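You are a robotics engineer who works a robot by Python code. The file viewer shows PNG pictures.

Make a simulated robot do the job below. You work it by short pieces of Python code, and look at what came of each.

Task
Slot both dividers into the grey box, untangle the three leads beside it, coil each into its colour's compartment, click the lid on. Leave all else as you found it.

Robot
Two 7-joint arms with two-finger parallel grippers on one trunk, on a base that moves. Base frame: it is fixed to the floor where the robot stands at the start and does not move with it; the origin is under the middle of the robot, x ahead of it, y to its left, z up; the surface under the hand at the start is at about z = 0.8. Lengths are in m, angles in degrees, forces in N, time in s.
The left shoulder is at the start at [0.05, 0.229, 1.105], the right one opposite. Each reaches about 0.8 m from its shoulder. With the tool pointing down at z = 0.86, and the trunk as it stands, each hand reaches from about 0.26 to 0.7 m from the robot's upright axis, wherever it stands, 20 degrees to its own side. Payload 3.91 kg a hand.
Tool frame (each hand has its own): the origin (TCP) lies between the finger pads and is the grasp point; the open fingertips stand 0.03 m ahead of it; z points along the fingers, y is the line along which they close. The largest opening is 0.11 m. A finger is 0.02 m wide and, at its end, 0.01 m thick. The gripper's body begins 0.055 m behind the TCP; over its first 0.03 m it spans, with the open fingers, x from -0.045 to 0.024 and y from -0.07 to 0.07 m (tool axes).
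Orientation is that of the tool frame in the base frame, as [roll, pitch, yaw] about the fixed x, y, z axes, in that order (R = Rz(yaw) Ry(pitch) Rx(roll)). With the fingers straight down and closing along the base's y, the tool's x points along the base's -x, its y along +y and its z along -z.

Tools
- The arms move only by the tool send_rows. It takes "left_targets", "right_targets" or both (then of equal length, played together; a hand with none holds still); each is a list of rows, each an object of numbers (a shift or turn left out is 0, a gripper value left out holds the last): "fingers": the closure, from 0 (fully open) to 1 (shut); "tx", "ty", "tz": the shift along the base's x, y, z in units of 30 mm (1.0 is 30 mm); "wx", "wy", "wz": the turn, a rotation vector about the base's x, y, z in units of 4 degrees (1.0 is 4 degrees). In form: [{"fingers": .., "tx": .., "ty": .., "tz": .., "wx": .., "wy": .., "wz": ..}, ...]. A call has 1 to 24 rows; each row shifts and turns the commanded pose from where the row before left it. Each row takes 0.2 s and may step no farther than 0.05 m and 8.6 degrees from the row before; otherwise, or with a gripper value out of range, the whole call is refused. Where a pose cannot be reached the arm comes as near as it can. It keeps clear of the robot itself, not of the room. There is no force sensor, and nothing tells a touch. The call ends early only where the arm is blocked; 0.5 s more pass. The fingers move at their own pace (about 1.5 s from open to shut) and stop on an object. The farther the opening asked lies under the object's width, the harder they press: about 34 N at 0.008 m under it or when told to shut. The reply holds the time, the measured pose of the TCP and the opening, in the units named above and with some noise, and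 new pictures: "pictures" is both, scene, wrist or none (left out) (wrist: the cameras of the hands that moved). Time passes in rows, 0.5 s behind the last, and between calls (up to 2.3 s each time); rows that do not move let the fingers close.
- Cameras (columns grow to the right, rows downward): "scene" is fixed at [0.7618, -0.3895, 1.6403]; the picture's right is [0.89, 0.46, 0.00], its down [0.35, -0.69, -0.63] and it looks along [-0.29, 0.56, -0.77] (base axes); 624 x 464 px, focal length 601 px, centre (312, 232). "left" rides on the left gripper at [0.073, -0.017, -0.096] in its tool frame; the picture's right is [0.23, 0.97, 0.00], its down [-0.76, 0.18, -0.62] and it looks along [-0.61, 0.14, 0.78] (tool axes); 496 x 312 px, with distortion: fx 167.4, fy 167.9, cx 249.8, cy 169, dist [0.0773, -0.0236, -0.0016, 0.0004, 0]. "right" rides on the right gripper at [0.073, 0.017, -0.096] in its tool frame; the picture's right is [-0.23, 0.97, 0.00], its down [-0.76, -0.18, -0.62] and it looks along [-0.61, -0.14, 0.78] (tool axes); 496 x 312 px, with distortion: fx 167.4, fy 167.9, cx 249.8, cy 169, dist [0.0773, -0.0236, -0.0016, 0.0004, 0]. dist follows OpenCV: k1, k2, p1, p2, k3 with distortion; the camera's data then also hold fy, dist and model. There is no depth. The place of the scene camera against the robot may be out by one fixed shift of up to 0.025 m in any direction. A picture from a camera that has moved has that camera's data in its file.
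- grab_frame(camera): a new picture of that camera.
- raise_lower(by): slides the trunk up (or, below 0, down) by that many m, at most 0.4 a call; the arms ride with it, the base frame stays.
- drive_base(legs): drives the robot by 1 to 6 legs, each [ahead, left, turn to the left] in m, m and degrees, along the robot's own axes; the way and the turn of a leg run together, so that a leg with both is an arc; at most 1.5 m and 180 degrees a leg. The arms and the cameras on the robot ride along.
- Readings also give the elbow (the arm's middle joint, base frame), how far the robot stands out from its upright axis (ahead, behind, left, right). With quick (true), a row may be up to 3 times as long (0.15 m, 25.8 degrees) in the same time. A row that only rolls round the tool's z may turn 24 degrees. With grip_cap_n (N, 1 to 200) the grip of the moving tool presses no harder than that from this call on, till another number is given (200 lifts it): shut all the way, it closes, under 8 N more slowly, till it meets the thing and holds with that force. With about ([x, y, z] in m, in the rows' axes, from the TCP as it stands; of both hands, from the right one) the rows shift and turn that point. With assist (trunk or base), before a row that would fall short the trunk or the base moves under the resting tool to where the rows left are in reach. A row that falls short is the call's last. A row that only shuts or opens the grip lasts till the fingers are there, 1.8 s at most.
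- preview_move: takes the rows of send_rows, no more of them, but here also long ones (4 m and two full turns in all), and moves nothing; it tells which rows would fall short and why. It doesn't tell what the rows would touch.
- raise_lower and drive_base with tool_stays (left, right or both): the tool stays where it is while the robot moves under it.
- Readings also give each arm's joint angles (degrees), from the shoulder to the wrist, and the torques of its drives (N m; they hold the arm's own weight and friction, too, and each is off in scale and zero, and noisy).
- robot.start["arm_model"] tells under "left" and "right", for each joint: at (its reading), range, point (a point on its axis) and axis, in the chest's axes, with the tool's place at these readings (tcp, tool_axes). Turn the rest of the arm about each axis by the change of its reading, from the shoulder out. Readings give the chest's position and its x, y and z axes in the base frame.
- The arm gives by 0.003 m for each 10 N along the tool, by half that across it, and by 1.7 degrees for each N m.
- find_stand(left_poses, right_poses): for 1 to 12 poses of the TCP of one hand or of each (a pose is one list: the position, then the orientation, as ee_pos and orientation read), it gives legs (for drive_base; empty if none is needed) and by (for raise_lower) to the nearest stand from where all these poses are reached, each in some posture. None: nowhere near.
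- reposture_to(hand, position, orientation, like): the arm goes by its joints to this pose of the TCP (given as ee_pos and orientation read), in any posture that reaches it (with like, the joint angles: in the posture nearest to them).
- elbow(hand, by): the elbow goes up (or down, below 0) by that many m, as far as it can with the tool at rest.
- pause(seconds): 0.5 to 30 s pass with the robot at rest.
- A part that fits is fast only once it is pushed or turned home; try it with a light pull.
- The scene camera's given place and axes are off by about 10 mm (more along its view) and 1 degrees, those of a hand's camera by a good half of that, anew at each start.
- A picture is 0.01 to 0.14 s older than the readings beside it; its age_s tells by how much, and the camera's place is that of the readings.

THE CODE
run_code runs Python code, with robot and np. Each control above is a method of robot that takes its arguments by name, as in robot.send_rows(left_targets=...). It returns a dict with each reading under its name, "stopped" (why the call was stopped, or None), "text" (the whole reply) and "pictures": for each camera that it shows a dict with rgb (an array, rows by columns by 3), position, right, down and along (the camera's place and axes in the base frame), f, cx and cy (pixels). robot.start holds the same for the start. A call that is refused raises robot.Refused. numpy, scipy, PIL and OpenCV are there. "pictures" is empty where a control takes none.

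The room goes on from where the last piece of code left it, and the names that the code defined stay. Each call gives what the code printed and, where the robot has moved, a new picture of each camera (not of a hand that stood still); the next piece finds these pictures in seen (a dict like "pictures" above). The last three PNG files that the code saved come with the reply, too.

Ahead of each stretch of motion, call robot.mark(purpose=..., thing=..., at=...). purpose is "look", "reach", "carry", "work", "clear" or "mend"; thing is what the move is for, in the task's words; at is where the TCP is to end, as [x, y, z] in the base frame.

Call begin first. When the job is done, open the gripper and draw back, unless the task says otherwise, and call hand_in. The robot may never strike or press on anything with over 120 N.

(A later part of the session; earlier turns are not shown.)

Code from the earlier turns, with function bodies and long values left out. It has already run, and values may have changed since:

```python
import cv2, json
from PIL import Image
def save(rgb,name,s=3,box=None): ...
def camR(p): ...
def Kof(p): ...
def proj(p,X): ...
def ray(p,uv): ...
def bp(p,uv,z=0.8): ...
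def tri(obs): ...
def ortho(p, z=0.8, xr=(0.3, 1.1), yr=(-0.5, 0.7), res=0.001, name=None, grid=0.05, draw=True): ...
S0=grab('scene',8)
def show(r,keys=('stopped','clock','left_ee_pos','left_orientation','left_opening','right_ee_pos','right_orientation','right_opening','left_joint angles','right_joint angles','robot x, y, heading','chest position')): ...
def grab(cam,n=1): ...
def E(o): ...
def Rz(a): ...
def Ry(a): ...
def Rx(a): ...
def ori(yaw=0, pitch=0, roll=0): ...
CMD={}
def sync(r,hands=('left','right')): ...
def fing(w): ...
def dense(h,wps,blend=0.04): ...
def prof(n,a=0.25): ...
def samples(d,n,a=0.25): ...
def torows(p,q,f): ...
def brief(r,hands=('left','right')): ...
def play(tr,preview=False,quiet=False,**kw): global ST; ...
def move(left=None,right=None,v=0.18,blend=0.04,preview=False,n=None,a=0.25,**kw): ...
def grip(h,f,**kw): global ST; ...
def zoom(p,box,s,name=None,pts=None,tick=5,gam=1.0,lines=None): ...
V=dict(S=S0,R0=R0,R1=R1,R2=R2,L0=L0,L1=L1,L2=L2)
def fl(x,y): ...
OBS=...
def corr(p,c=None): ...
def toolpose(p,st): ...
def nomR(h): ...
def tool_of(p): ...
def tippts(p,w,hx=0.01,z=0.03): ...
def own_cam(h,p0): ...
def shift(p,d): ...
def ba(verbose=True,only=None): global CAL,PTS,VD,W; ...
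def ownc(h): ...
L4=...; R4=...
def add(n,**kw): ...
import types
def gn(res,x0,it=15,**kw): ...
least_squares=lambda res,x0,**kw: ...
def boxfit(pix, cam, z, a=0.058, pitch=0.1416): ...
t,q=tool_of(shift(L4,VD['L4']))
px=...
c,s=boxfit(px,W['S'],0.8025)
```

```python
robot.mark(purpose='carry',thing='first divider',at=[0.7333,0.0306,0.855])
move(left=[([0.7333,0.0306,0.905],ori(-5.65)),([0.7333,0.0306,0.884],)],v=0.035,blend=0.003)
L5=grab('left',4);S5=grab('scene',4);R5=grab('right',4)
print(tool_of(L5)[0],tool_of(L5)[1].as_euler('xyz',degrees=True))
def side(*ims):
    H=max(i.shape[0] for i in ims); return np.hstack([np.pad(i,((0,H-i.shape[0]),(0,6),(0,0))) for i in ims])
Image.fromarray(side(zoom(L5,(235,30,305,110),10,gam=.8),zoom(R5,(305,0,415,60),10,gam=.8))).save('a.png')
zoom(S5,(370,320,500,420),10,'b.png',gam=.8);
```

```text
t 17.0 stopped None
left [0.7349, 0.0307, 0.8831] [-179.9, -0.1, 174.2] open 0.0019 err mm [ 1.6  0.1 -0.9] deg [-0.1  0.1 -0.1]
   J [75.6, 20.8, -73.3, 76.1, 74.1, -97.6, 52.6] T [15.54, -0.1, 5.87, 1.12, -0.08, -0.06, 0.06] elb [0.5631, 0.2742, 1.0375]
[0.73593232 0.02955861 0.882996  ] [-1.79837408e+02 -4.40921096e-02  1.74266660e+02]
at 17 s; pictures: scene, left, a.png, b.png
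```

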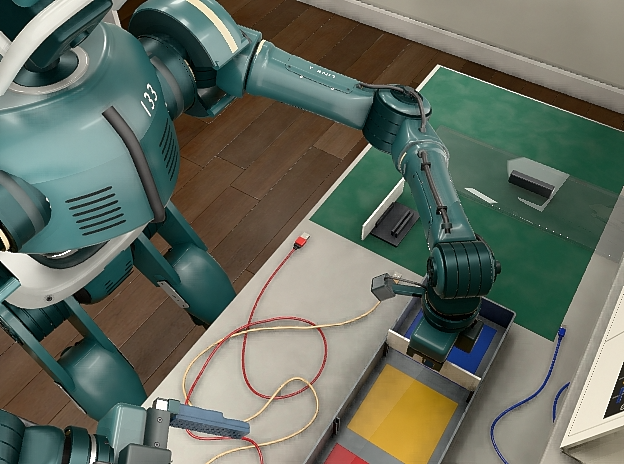

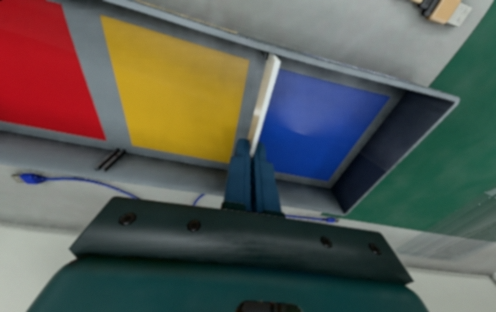

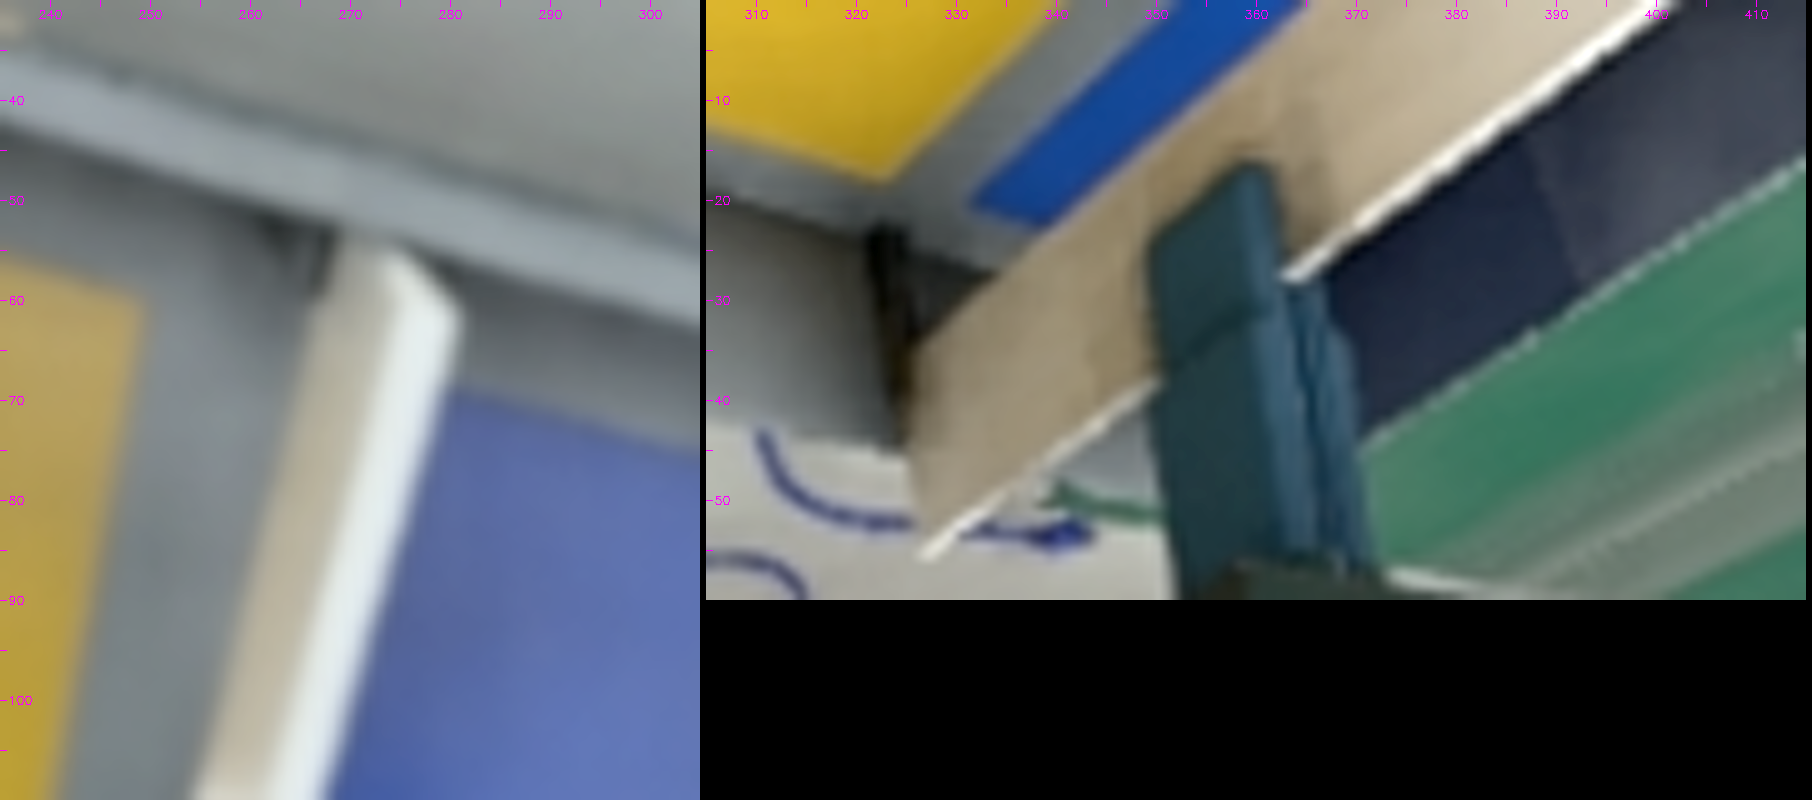

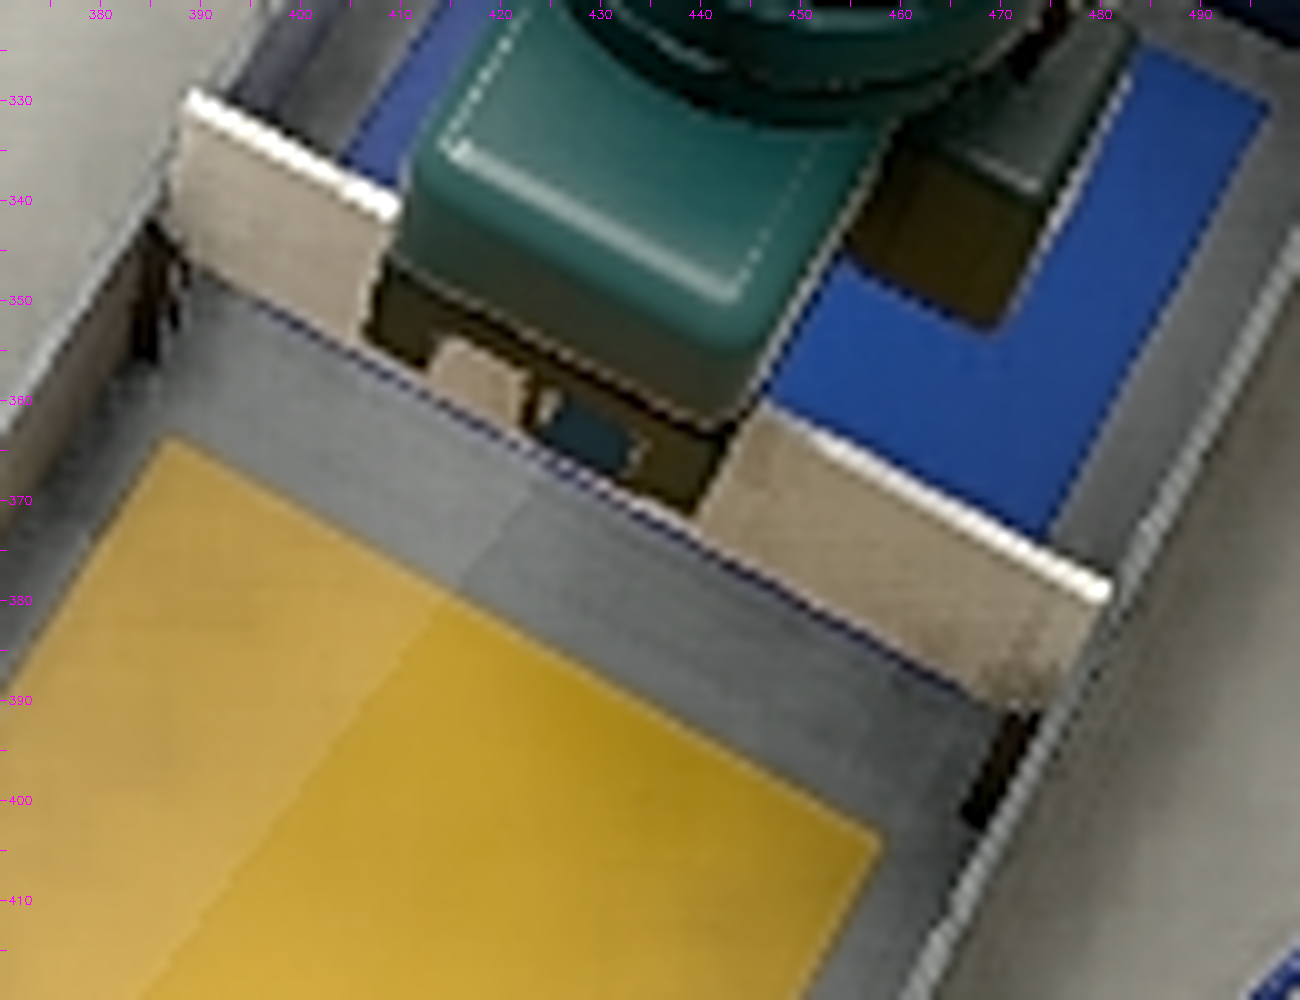

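```python
robot.mark(purpose='work',thing='first divider',at=[0.7333,0.0306,0.853])
move(left=[([0.7333,0.0306,0.853],)],v=0.04)
L6=grab('left',4);S6=grab('scene',4);R6=grab('right',4)
print(tool_of(L6)[0],tool_of(L6)[1].as_euler('xyz',degrees=True))
Image.fromarray(side(zoom(L6,(235,30,305,110),10,gam=.8),zoom(R6,(305,0,415,60),10,gam=.8))).save('a.png')
zoom(S6,(370,320,500,420),10,'b.png',gam=.8);
```

```text
t 18.4 stopped None
left [0.7346, 0.0294, 0.8552] [180.0, 0.4, 174.3] open 0.0019 err mm [ 1.3 -1.2  2.2] deg [-0.  -0.4 -0. ]
   J [72.9, 20.6, -74.3, 75.3, 71.9, -94.7, 52.0] T [13.78, -0.46, 5.06, 0.75, 0.04, 0.08, -0.01] elb [0.556, 0.2739, 1.0242]
[0.73524439 0.03145728 0.85363533] [-179.98247142    0.18837229  174.26332047]
at 18 s; pictures: scene, left, a.png, b.png
```

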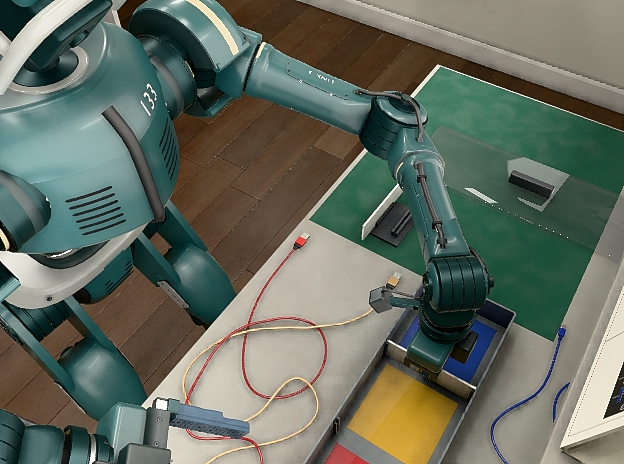

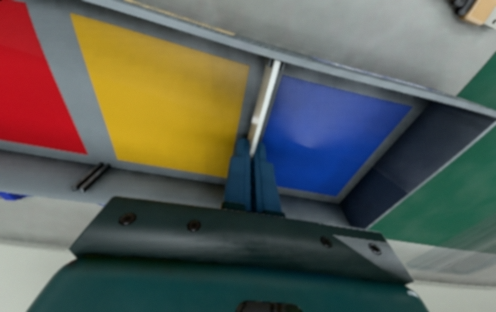

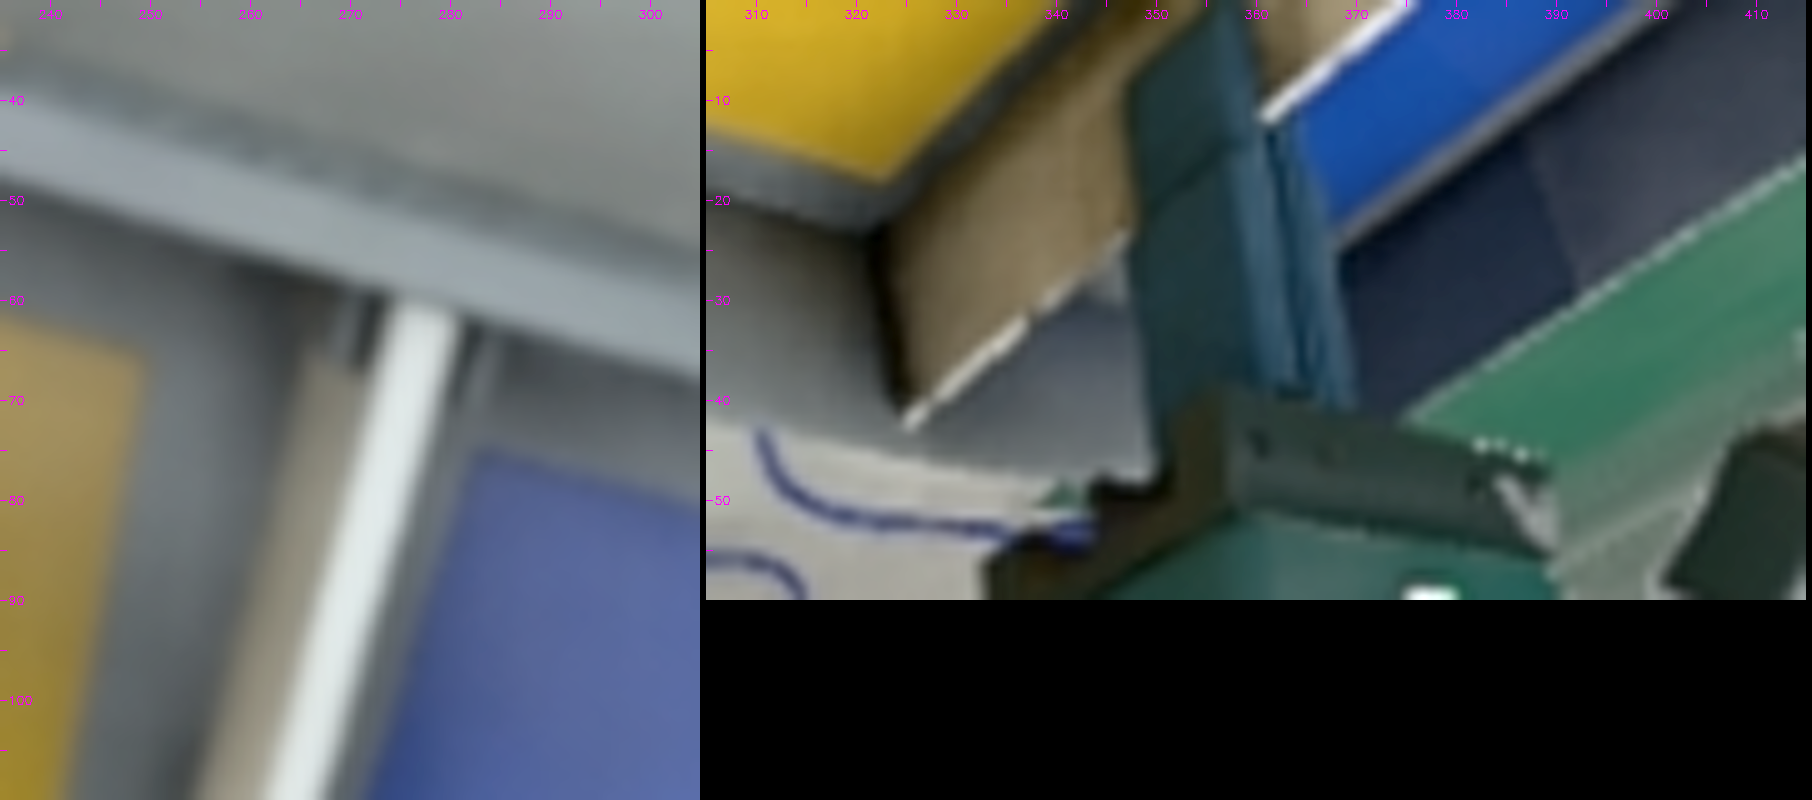

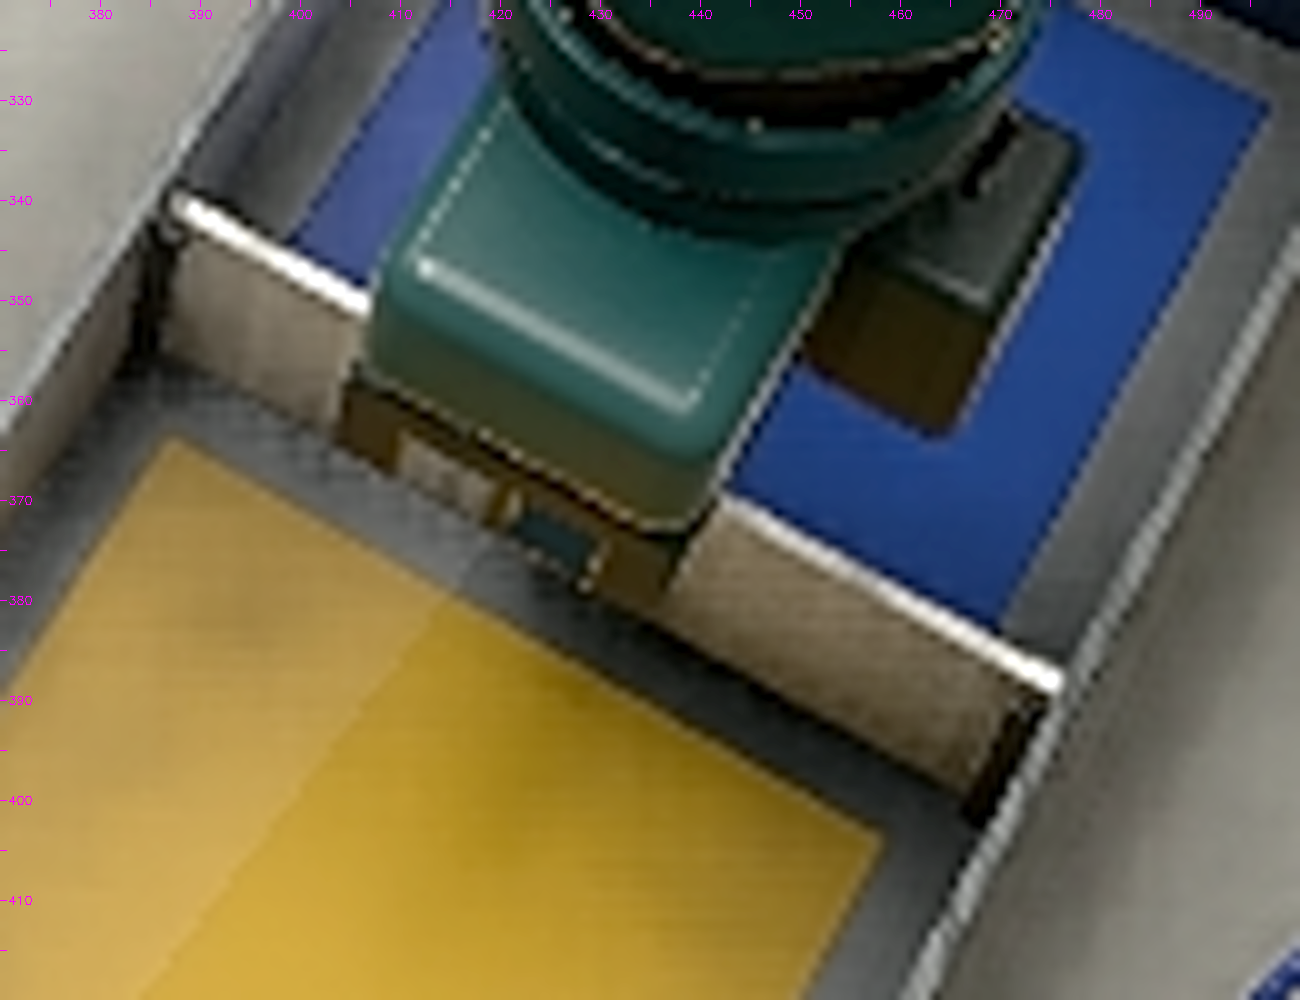

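```python
move(left=[([0.7333,0.0306,0.849],)],n=2)
L7=grab('left',4);S7=grab('scene',4);R7=grab('right',4)
print(tool_of(L7)[0],tool_of(L7)[1].as_euler('xyz',degrees=True))
Image.fromarray(side(zoom(L7,(235,30,305,110),10,gam=.8),zoom(R7,(305,0,415,60),10,gam=.8))).save('a.png')
print(tri([(W['S'],(370+1060/10,320+682/10)),(W['R4'],(305+(905-706)/10,428/10))]))
```

```text
t 19.0 stopped None
left [0.7347, 0.0293, 0.8552] [180.0, 0.4, 174.3] open 0.0019 err mm [ 1.4 -1.3  6.2] deg [-0.  -0.4 -0. ]
   J [72.8, 20.5, -74.2, 75.2, 71.8, -94.7, 52.0] T [9.72, -1.12, 3.12, 0.69, 0.18, 0.46, 0.02] elb [0.556, 0.2739, 1.0242]
[0.73527095 0.03141168 0.85356148] [179.99311141   0.2031489  174.27571204]
(array([0.80279333, 0.02262056, 0.84424851]), [0.0003, 0.0003])
at 19 s; pictures: scene, a.png
```

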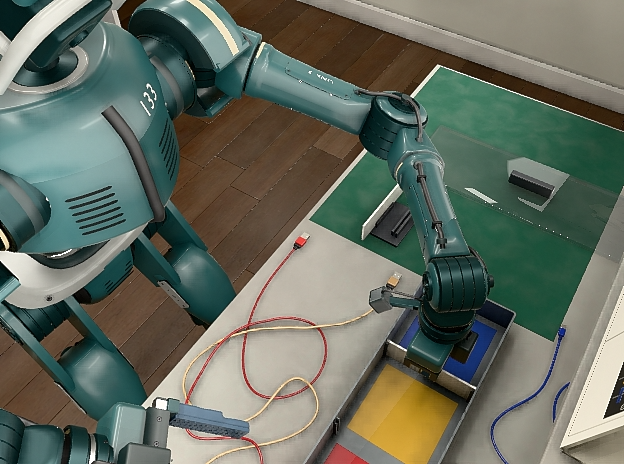

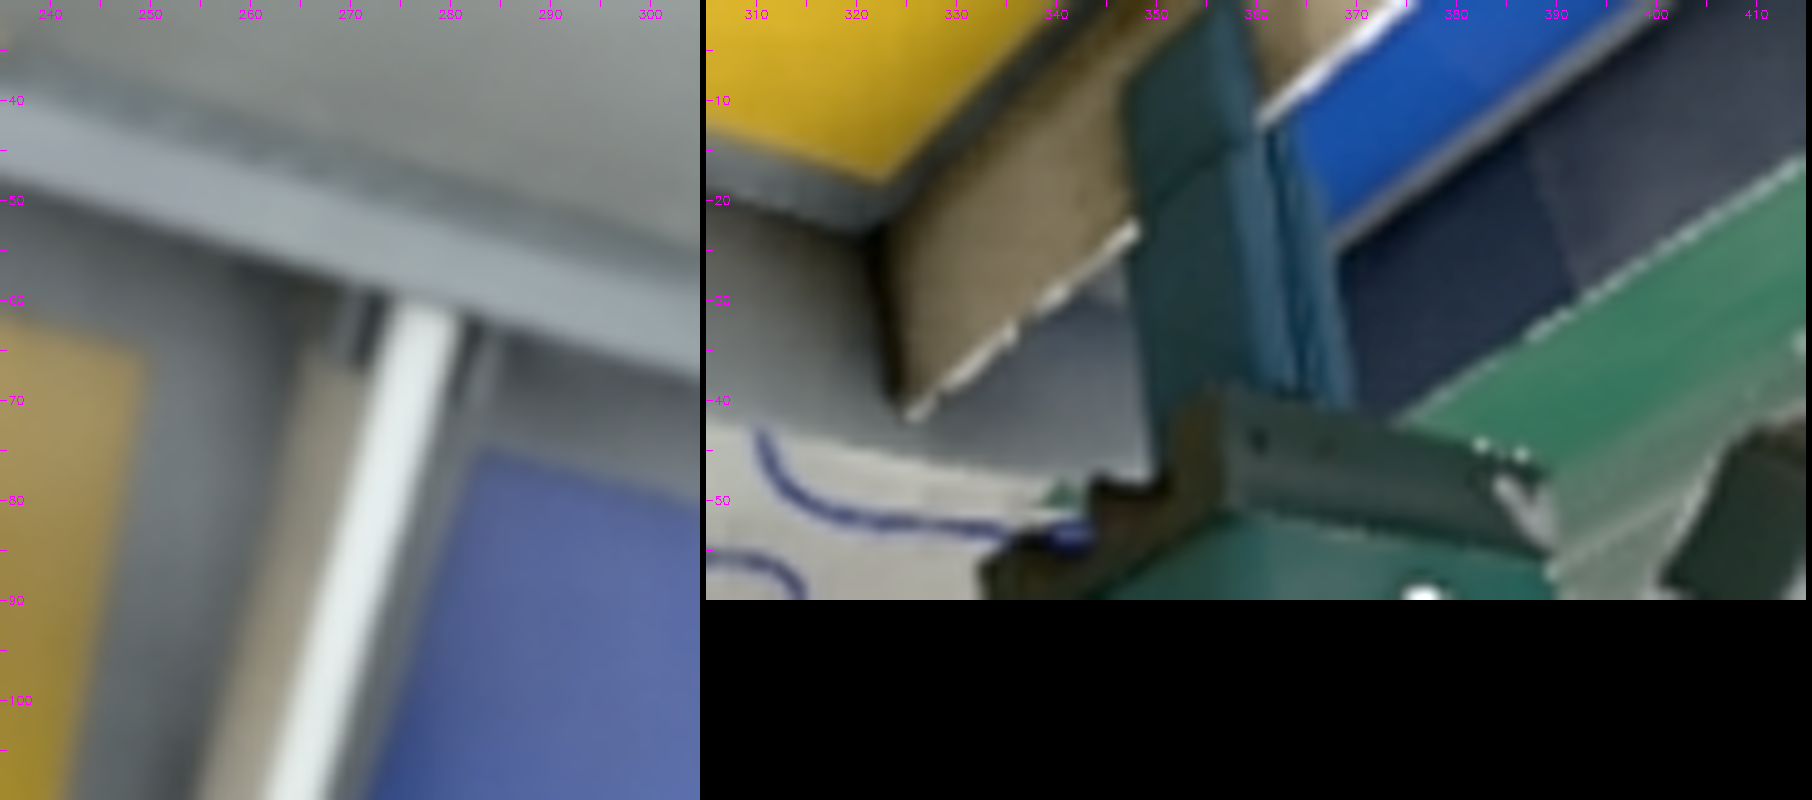

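```python
c1=(PTS['d1Lt']+PTS['d1Rt'])/2; d=PTS['d1Lt']-PTS['d1Rt']; c2=(PTS['d2Lt']+PTS['d2Rt'])/2
print(c1,c2,np.degrees(np.arctan2(d[0],d[1])))
g=lambda p: cv2.cvtColor(p['rgb'][215:245,355:380],cv2.COLOR_RGB2GRAY).astype(np.float32)
print('divider shift px',cv2.phaseCorrelate(g(S0),g(S7)))
tg=c1+(np.array([0.596,0.281,0.857])-c2)+[-0.0007,0,0]; tg[2]=0.857; print(tg)
robot.mark(purpose='clear',thing='first divider',at=[0.7333,0.0306,0.91])
move(left=[([0.7333,0.0306,0.8545],None,fing(0.028))],n=3,quiet=True)
robot.mark(purpose='reach',thing='second divider',at=list(tg))
move(left=[([0.7333,0.0306,0.915],),([0.645,0.16,0.935],ori(-52)),([tg[0],tg[1],0.91],ori(-97.8)),(tg,)],v=0.17,blend=0.025)
L8=grab('left',4)
print(tool_of(L8)[0],tool_of(L8)[1].as_euler('xyz',degrees=True))
zoom(L8,(180,30,330,220),7,'a.png',gam=.8);
```

```text
[0.55708294 0.28551005 0.84549116] [0.5969052  0.28025123 0.84484802] 7.45804680395314
divider shift px ((0.9755282925440056, -0.2530531612734954), 0.975858143488566)
[0.55547774 0.28625882 0.857     ]
t 25.8 stopped None
left [0.5544, 0.2857, 0.8563] [-179.9, 0.2, 82.2] open 0.0281 err mm [-1.1 -0.6 -0.7] deg [-0.2  0.1 -0. ]
   J [59.6, 81.4, -70.2, 127.4, 80.4, -84.4, -46.0] T [6.52, 4.0, 5.51, 0.54, -0.1, 0.02, -0.02] elb [0.3561, 0.5062, 1.0771]
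[0.55680424 0.28563511 0.85638669] [-1.79944659e+02  1.59093787e-01  8.23505840e+01]
at 26 s; pictures: scene, left, a.png
```

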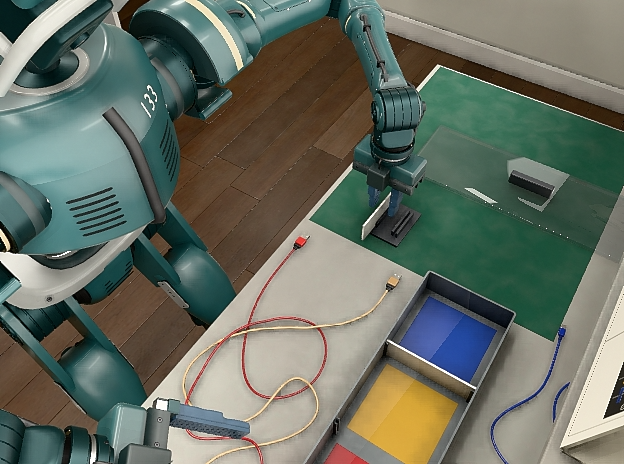

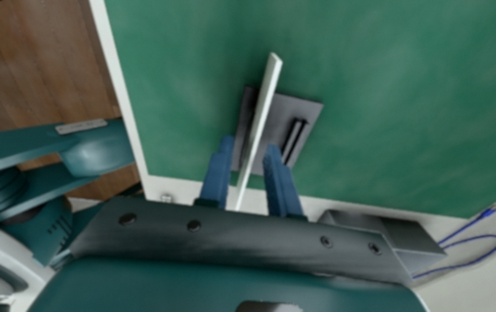

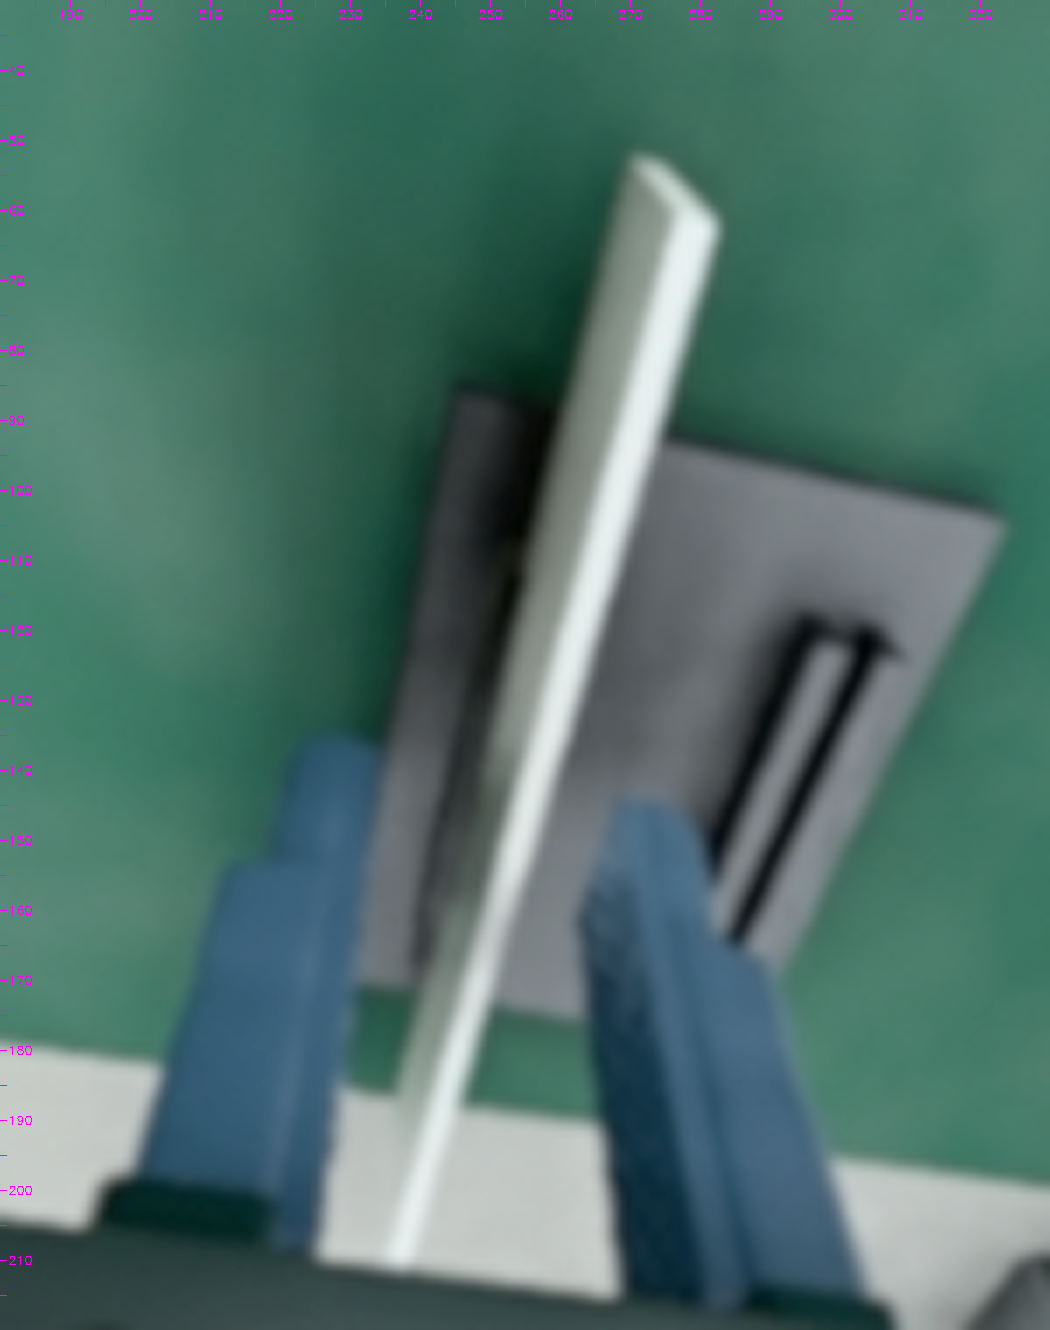

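```python
r=grip('left',1.0)
if 0.0005<r['left_opening']<0.007:
    robot.mark(purpose='carry',thing='second divider',at=[0.7185,-0.1104,0.912])
    move(left=[([tg[0],tg[1],0.93],),([0.64,0.10,0.95],ori(-50)),([0.7185,-0.1104,0.935],ori(-5.65)),([0.7185,-0.1104,0.908],)],v=0.18,blend=0.025)
    L9=grab('left',6);S9=grab('scene',6);R9=grab('right',6)
    print(tool_of(L9)[0],tool_of(L9)[1].as_euler('xyz',degrees=True))
    zoom(L9,(0,0,496,230),4,'a.png',gam=.8)
    Image.fromarray(side(zoom(L9,(235,30,305,110),10,gam=.8),zoom(R9,(250,0,380,80),9,gam=.8))).save('b.png')
```

```text
t 26.6 stopped None
left [0.5544, 0.2856, 0.8562] [-179.9, 0.2, 82.2] open 0.0018 err mm [-1.1 -0.7 -0.8] deg [-0.2  0.1 -0. ]
   J [59.6, 81.4, -70.2, 127.4, 80.4, -84.4, -46.0] T [6.74, 4.41, 5.56, 0.78, -0.02, -0.04, 0.01] elb [0.3561, 0.5062, 1.0771]
t 31.8 stopped None
left [0.7202, -0.1111, 0.9073] [-179.8, 0.2, 174.2] open 0.0018 err mm [ 1.7 -0.7 -0.7] deg [-0.2 -0.2 -0.2]
   J [82.4, -2.7, -77.7, 55.9, 76.4, -95.8, 57.2] T [16.53, -0.81, 5.14, 1.41, -0.06, -0.02, 0.03] elb [0.5679, 0.1482, 1.0719]
[ 0.72152118 -0.109986    0.90557124] [-179.92201415    0.23037473  174.15944281]
at 32 s; pictures: scene, left, a.png, b.png
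```

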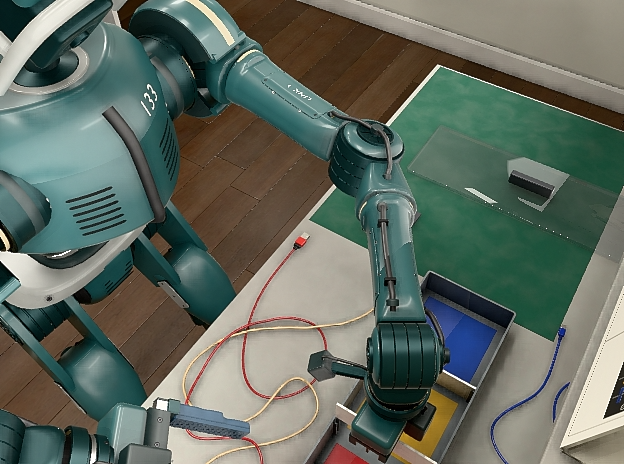

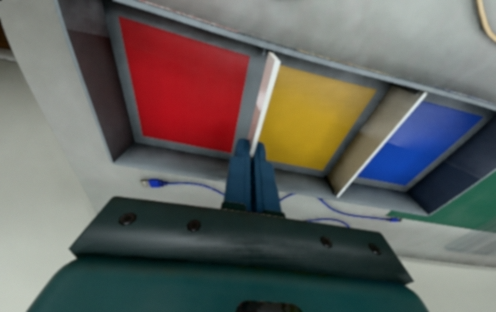

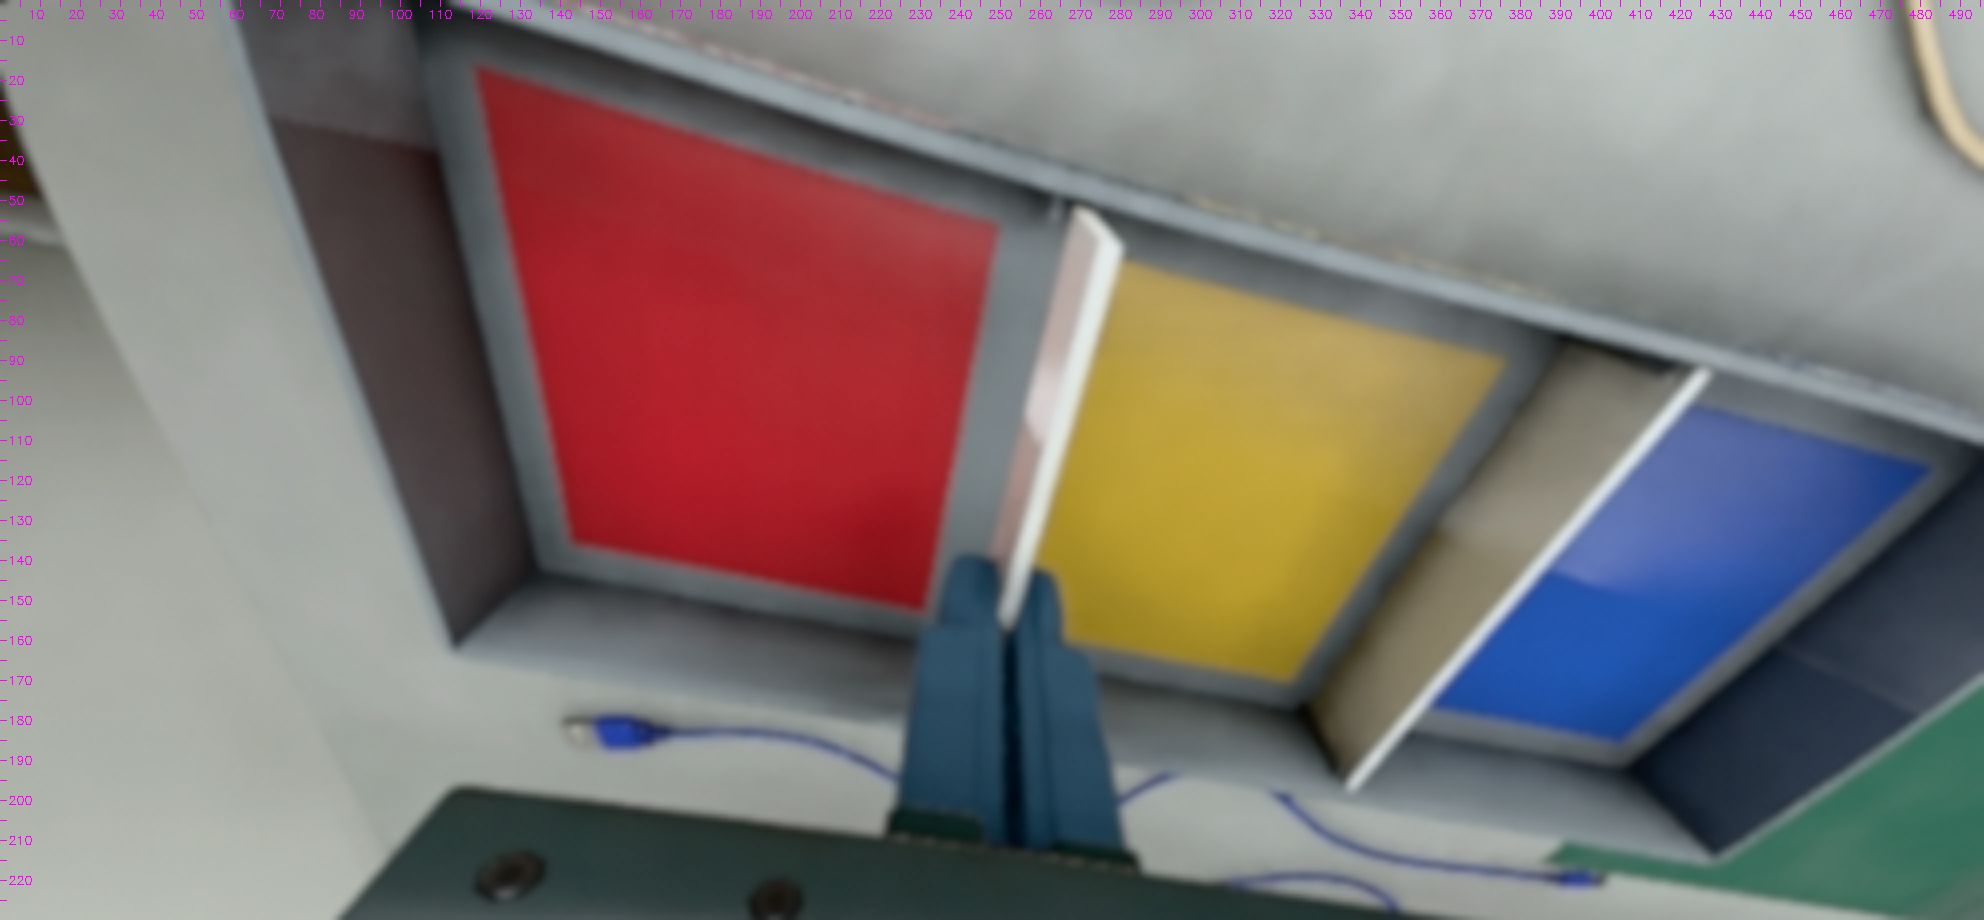

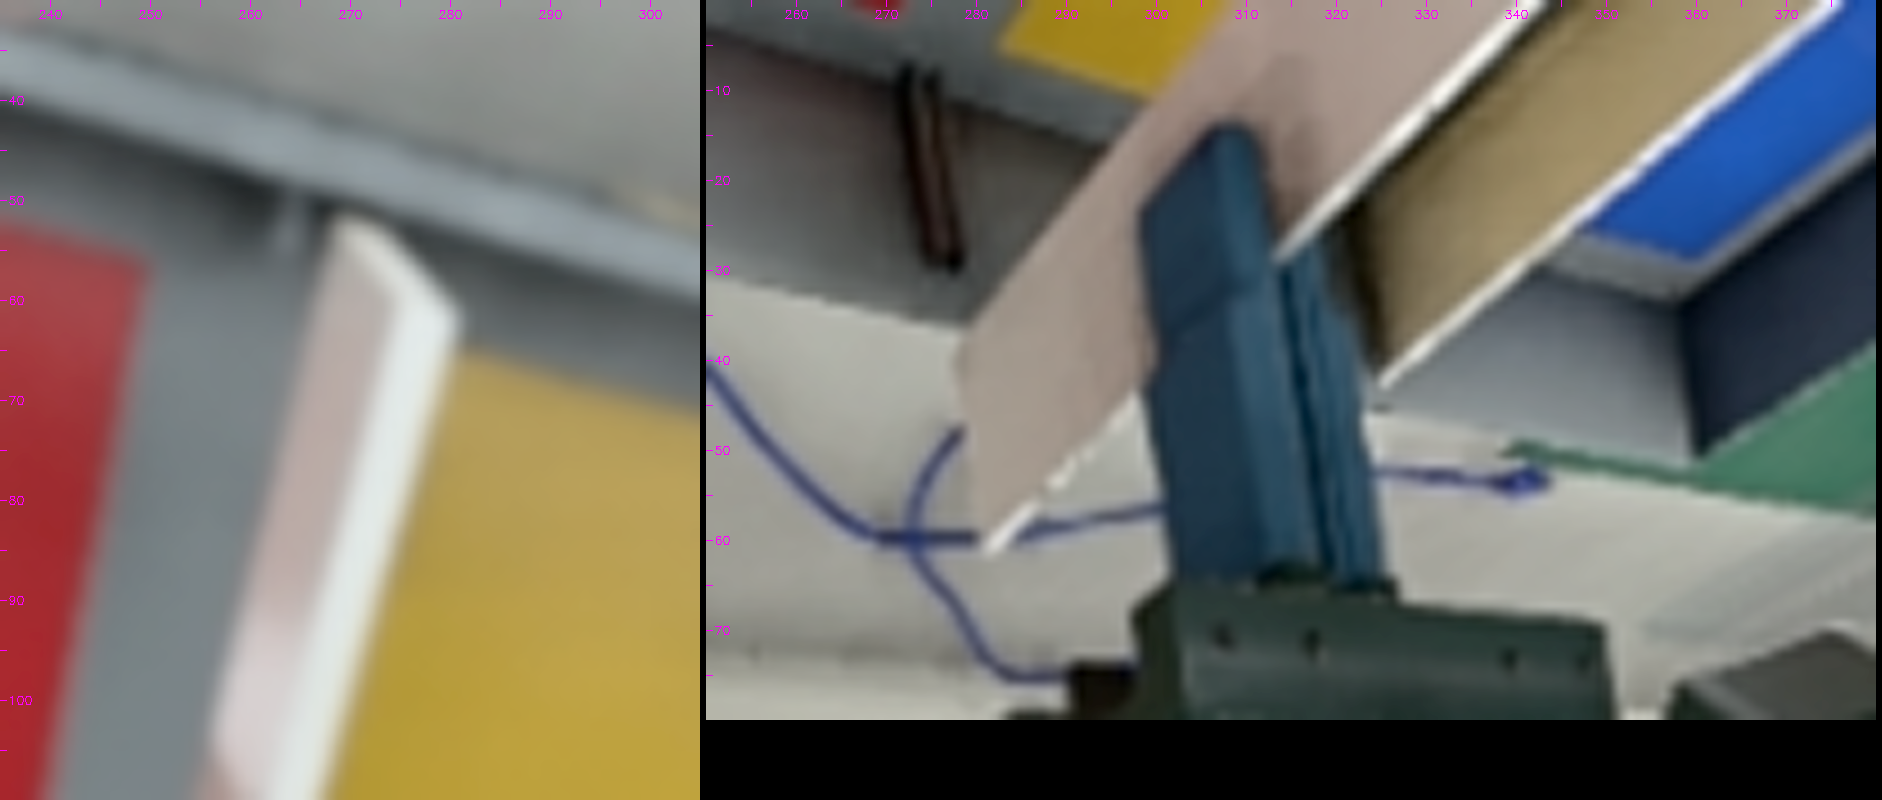

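```python
C9=corr(L9); t,q=tool_of(L9)
px=dict(redFR=(475/4,63/4),redFL=(1000/4,228/4),redBR=(570/4,543/4),goldFL=(1507/4,359/4),goldBL=(1293/4,683/4),blueFL=(1931/4,468/4),blueBL=(1622/4,743/4))
c,s=boxfit(px,C9,0.8025); z=c-s*1j*0.0708
nb=bp(C9,[(270.3,51.8)],t[2]-0.0525)[0]
yaw=np.angle(s); ns=z-0.0686*np.exp(1j*yaw)
print('slot',z,'near slot',ns,'near bottom',nb,'tool yaw',q.as_euler('xyz',degrees=True)[2]-180)
dy=float(np.clip(ns.imag-nb[1],-0.001,0.001)); print(dy,ns.real-nb[0])
X2,Y2=0.7183,-0.1104+dy
robot.mark(purpose='carry',thing='second divider',at=[X2,Y2,0.855])
move(left=[([X2,Y2,0.902],ori(-5.6)),([X2,Y2,0.884],)],v=0.035,blend=0.003)
La=grab('left',4);Ra=grab('right',4)
Image.fromarray(side(zoom(La,(235,30,305,110),10,gam=.8),zoom(Ra,(250,0,380,80),9,gam=.8))).save('b.png')
```

```text
scale 0.9922 yaw -6.12 centre [ 0.7284 -0.0398] res mm [0.4 0.5 0.5 0.5 1.2 0.7 0.4]
slot (0.7208717475321702-0.10963240627087861j) near slot (0.6526627435137085-0.10231859940923163j) near bottom [ 0.65278762 -0.10316034  0.85307124] tool yaw -5.840557192581969
0.0008417383398450495 -0.0001248767731223399
t 33.0 stopped None
left [0.7185, -0.11, 0.8842] [-179.6, 0.2, 174.1] open 0.0018 err mm [ 0.2 -0.4  0.2] deg [-0.4 -0.2 -0.3]
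   J [81.2, -2.2, -80.2, 56.0, 77.0, -92.9, 57.1] T [15.4, 1.02, 4.65, 0.65, -0.38, -0.44, 0.09] elb [0.5663, 0.1485, 1.0608]
at 33 s; pictures: scene, left, b.png
```

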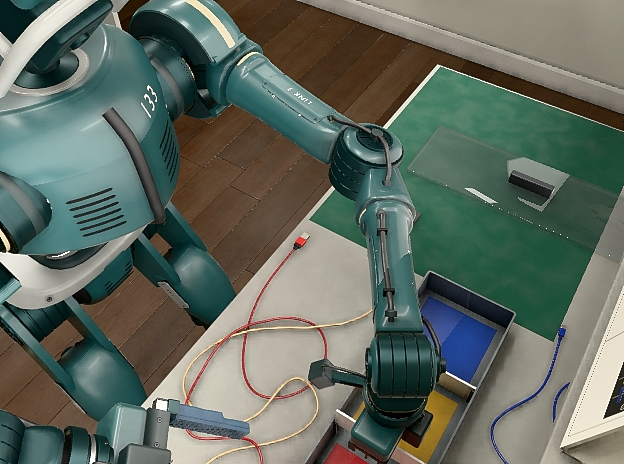

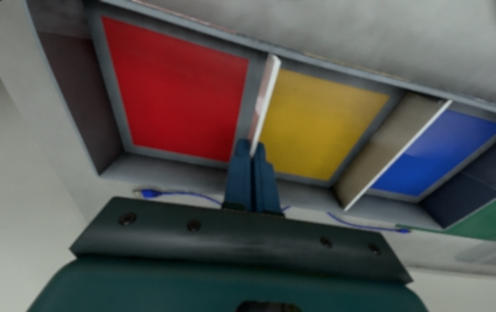

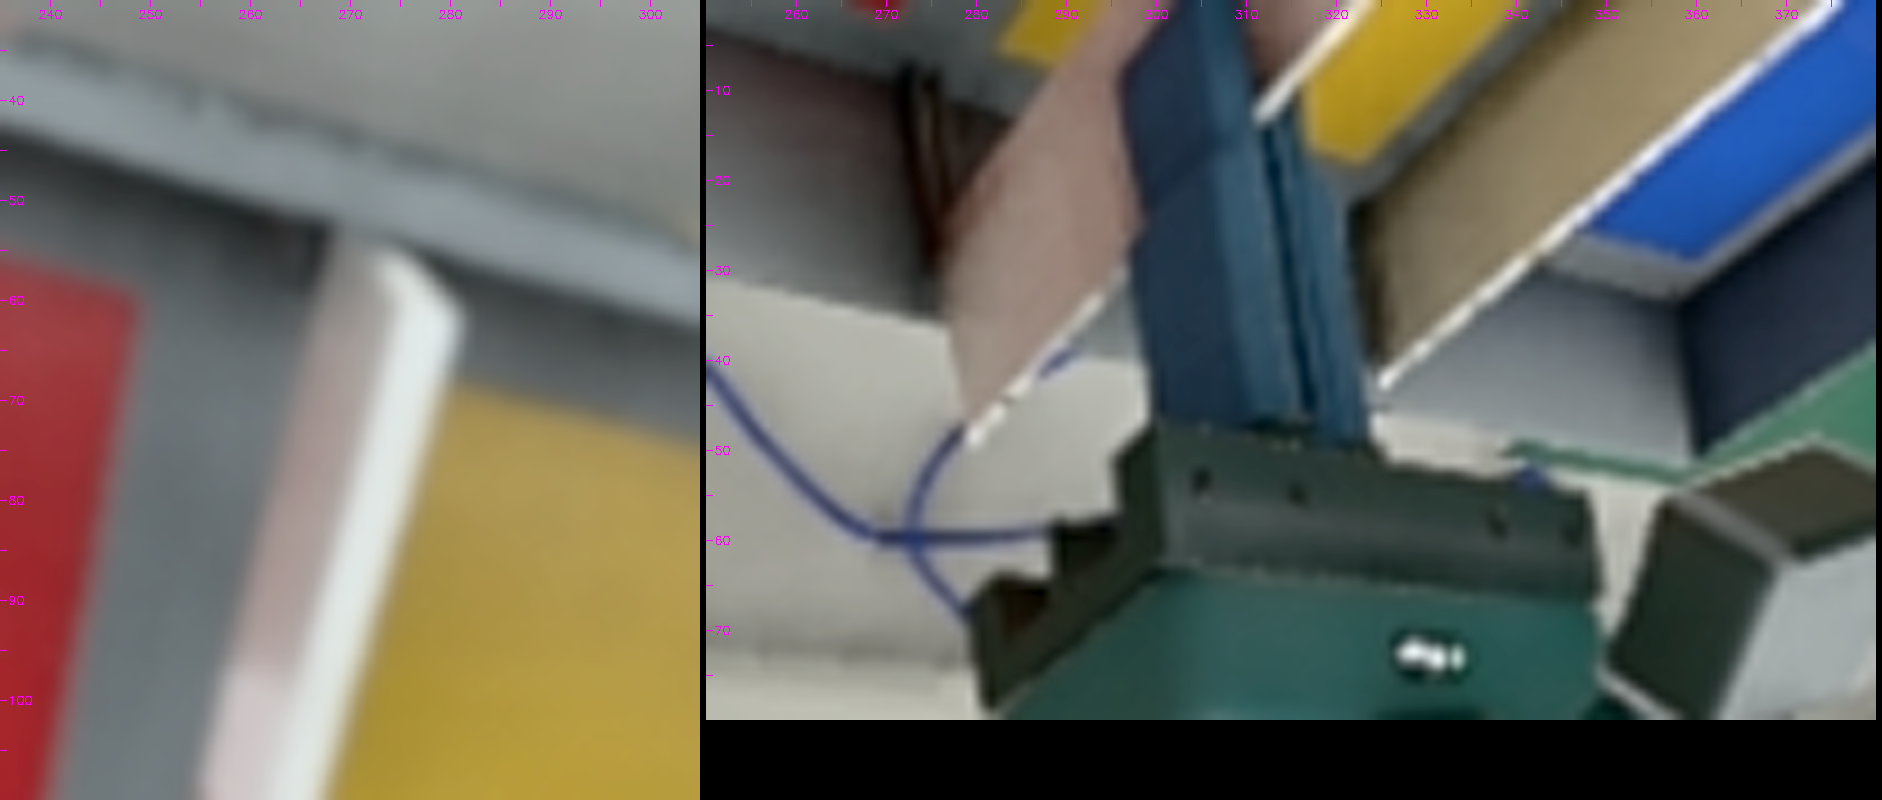

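```python
X2-=0.0005;Y2-=0.0005
robot.mark(purpose='work',thing='second divider',at=[X2,Y2,0.850])
move(left=[([X2,Y2,0.880],),([X2,Y2,0.850],)],v=0.035,blend=0.002)
Lb=grab('left',4);Rb=grab('right',4);Sb=grab('scene',4)
Image.fromarray(side(zoom(Lb,(235,30,305,110),10,gam=.8),zoom(Rb,(250,0,380,80),9,gam=.8))).save('b.png')
```

```text
t 34.6 stopped None
left [0.7185, -0.1111, 0.8548] [-179.8, 0.2, 174.2] open 0.0018 err mm [ 0.7 -1.   4.8] deg [-0.2 -0.2 -0.2]
   J [78.2, -2.7, -81.3, 54.5, 75.1, -90.4, 56.4] T [11.24, -0.27, 2.93, -0.29, -0.54, 0.28, 0.01] elb [0.5615, 0.1479, 1.0464]
at 35 s; pictures: scene, left, b.png
```

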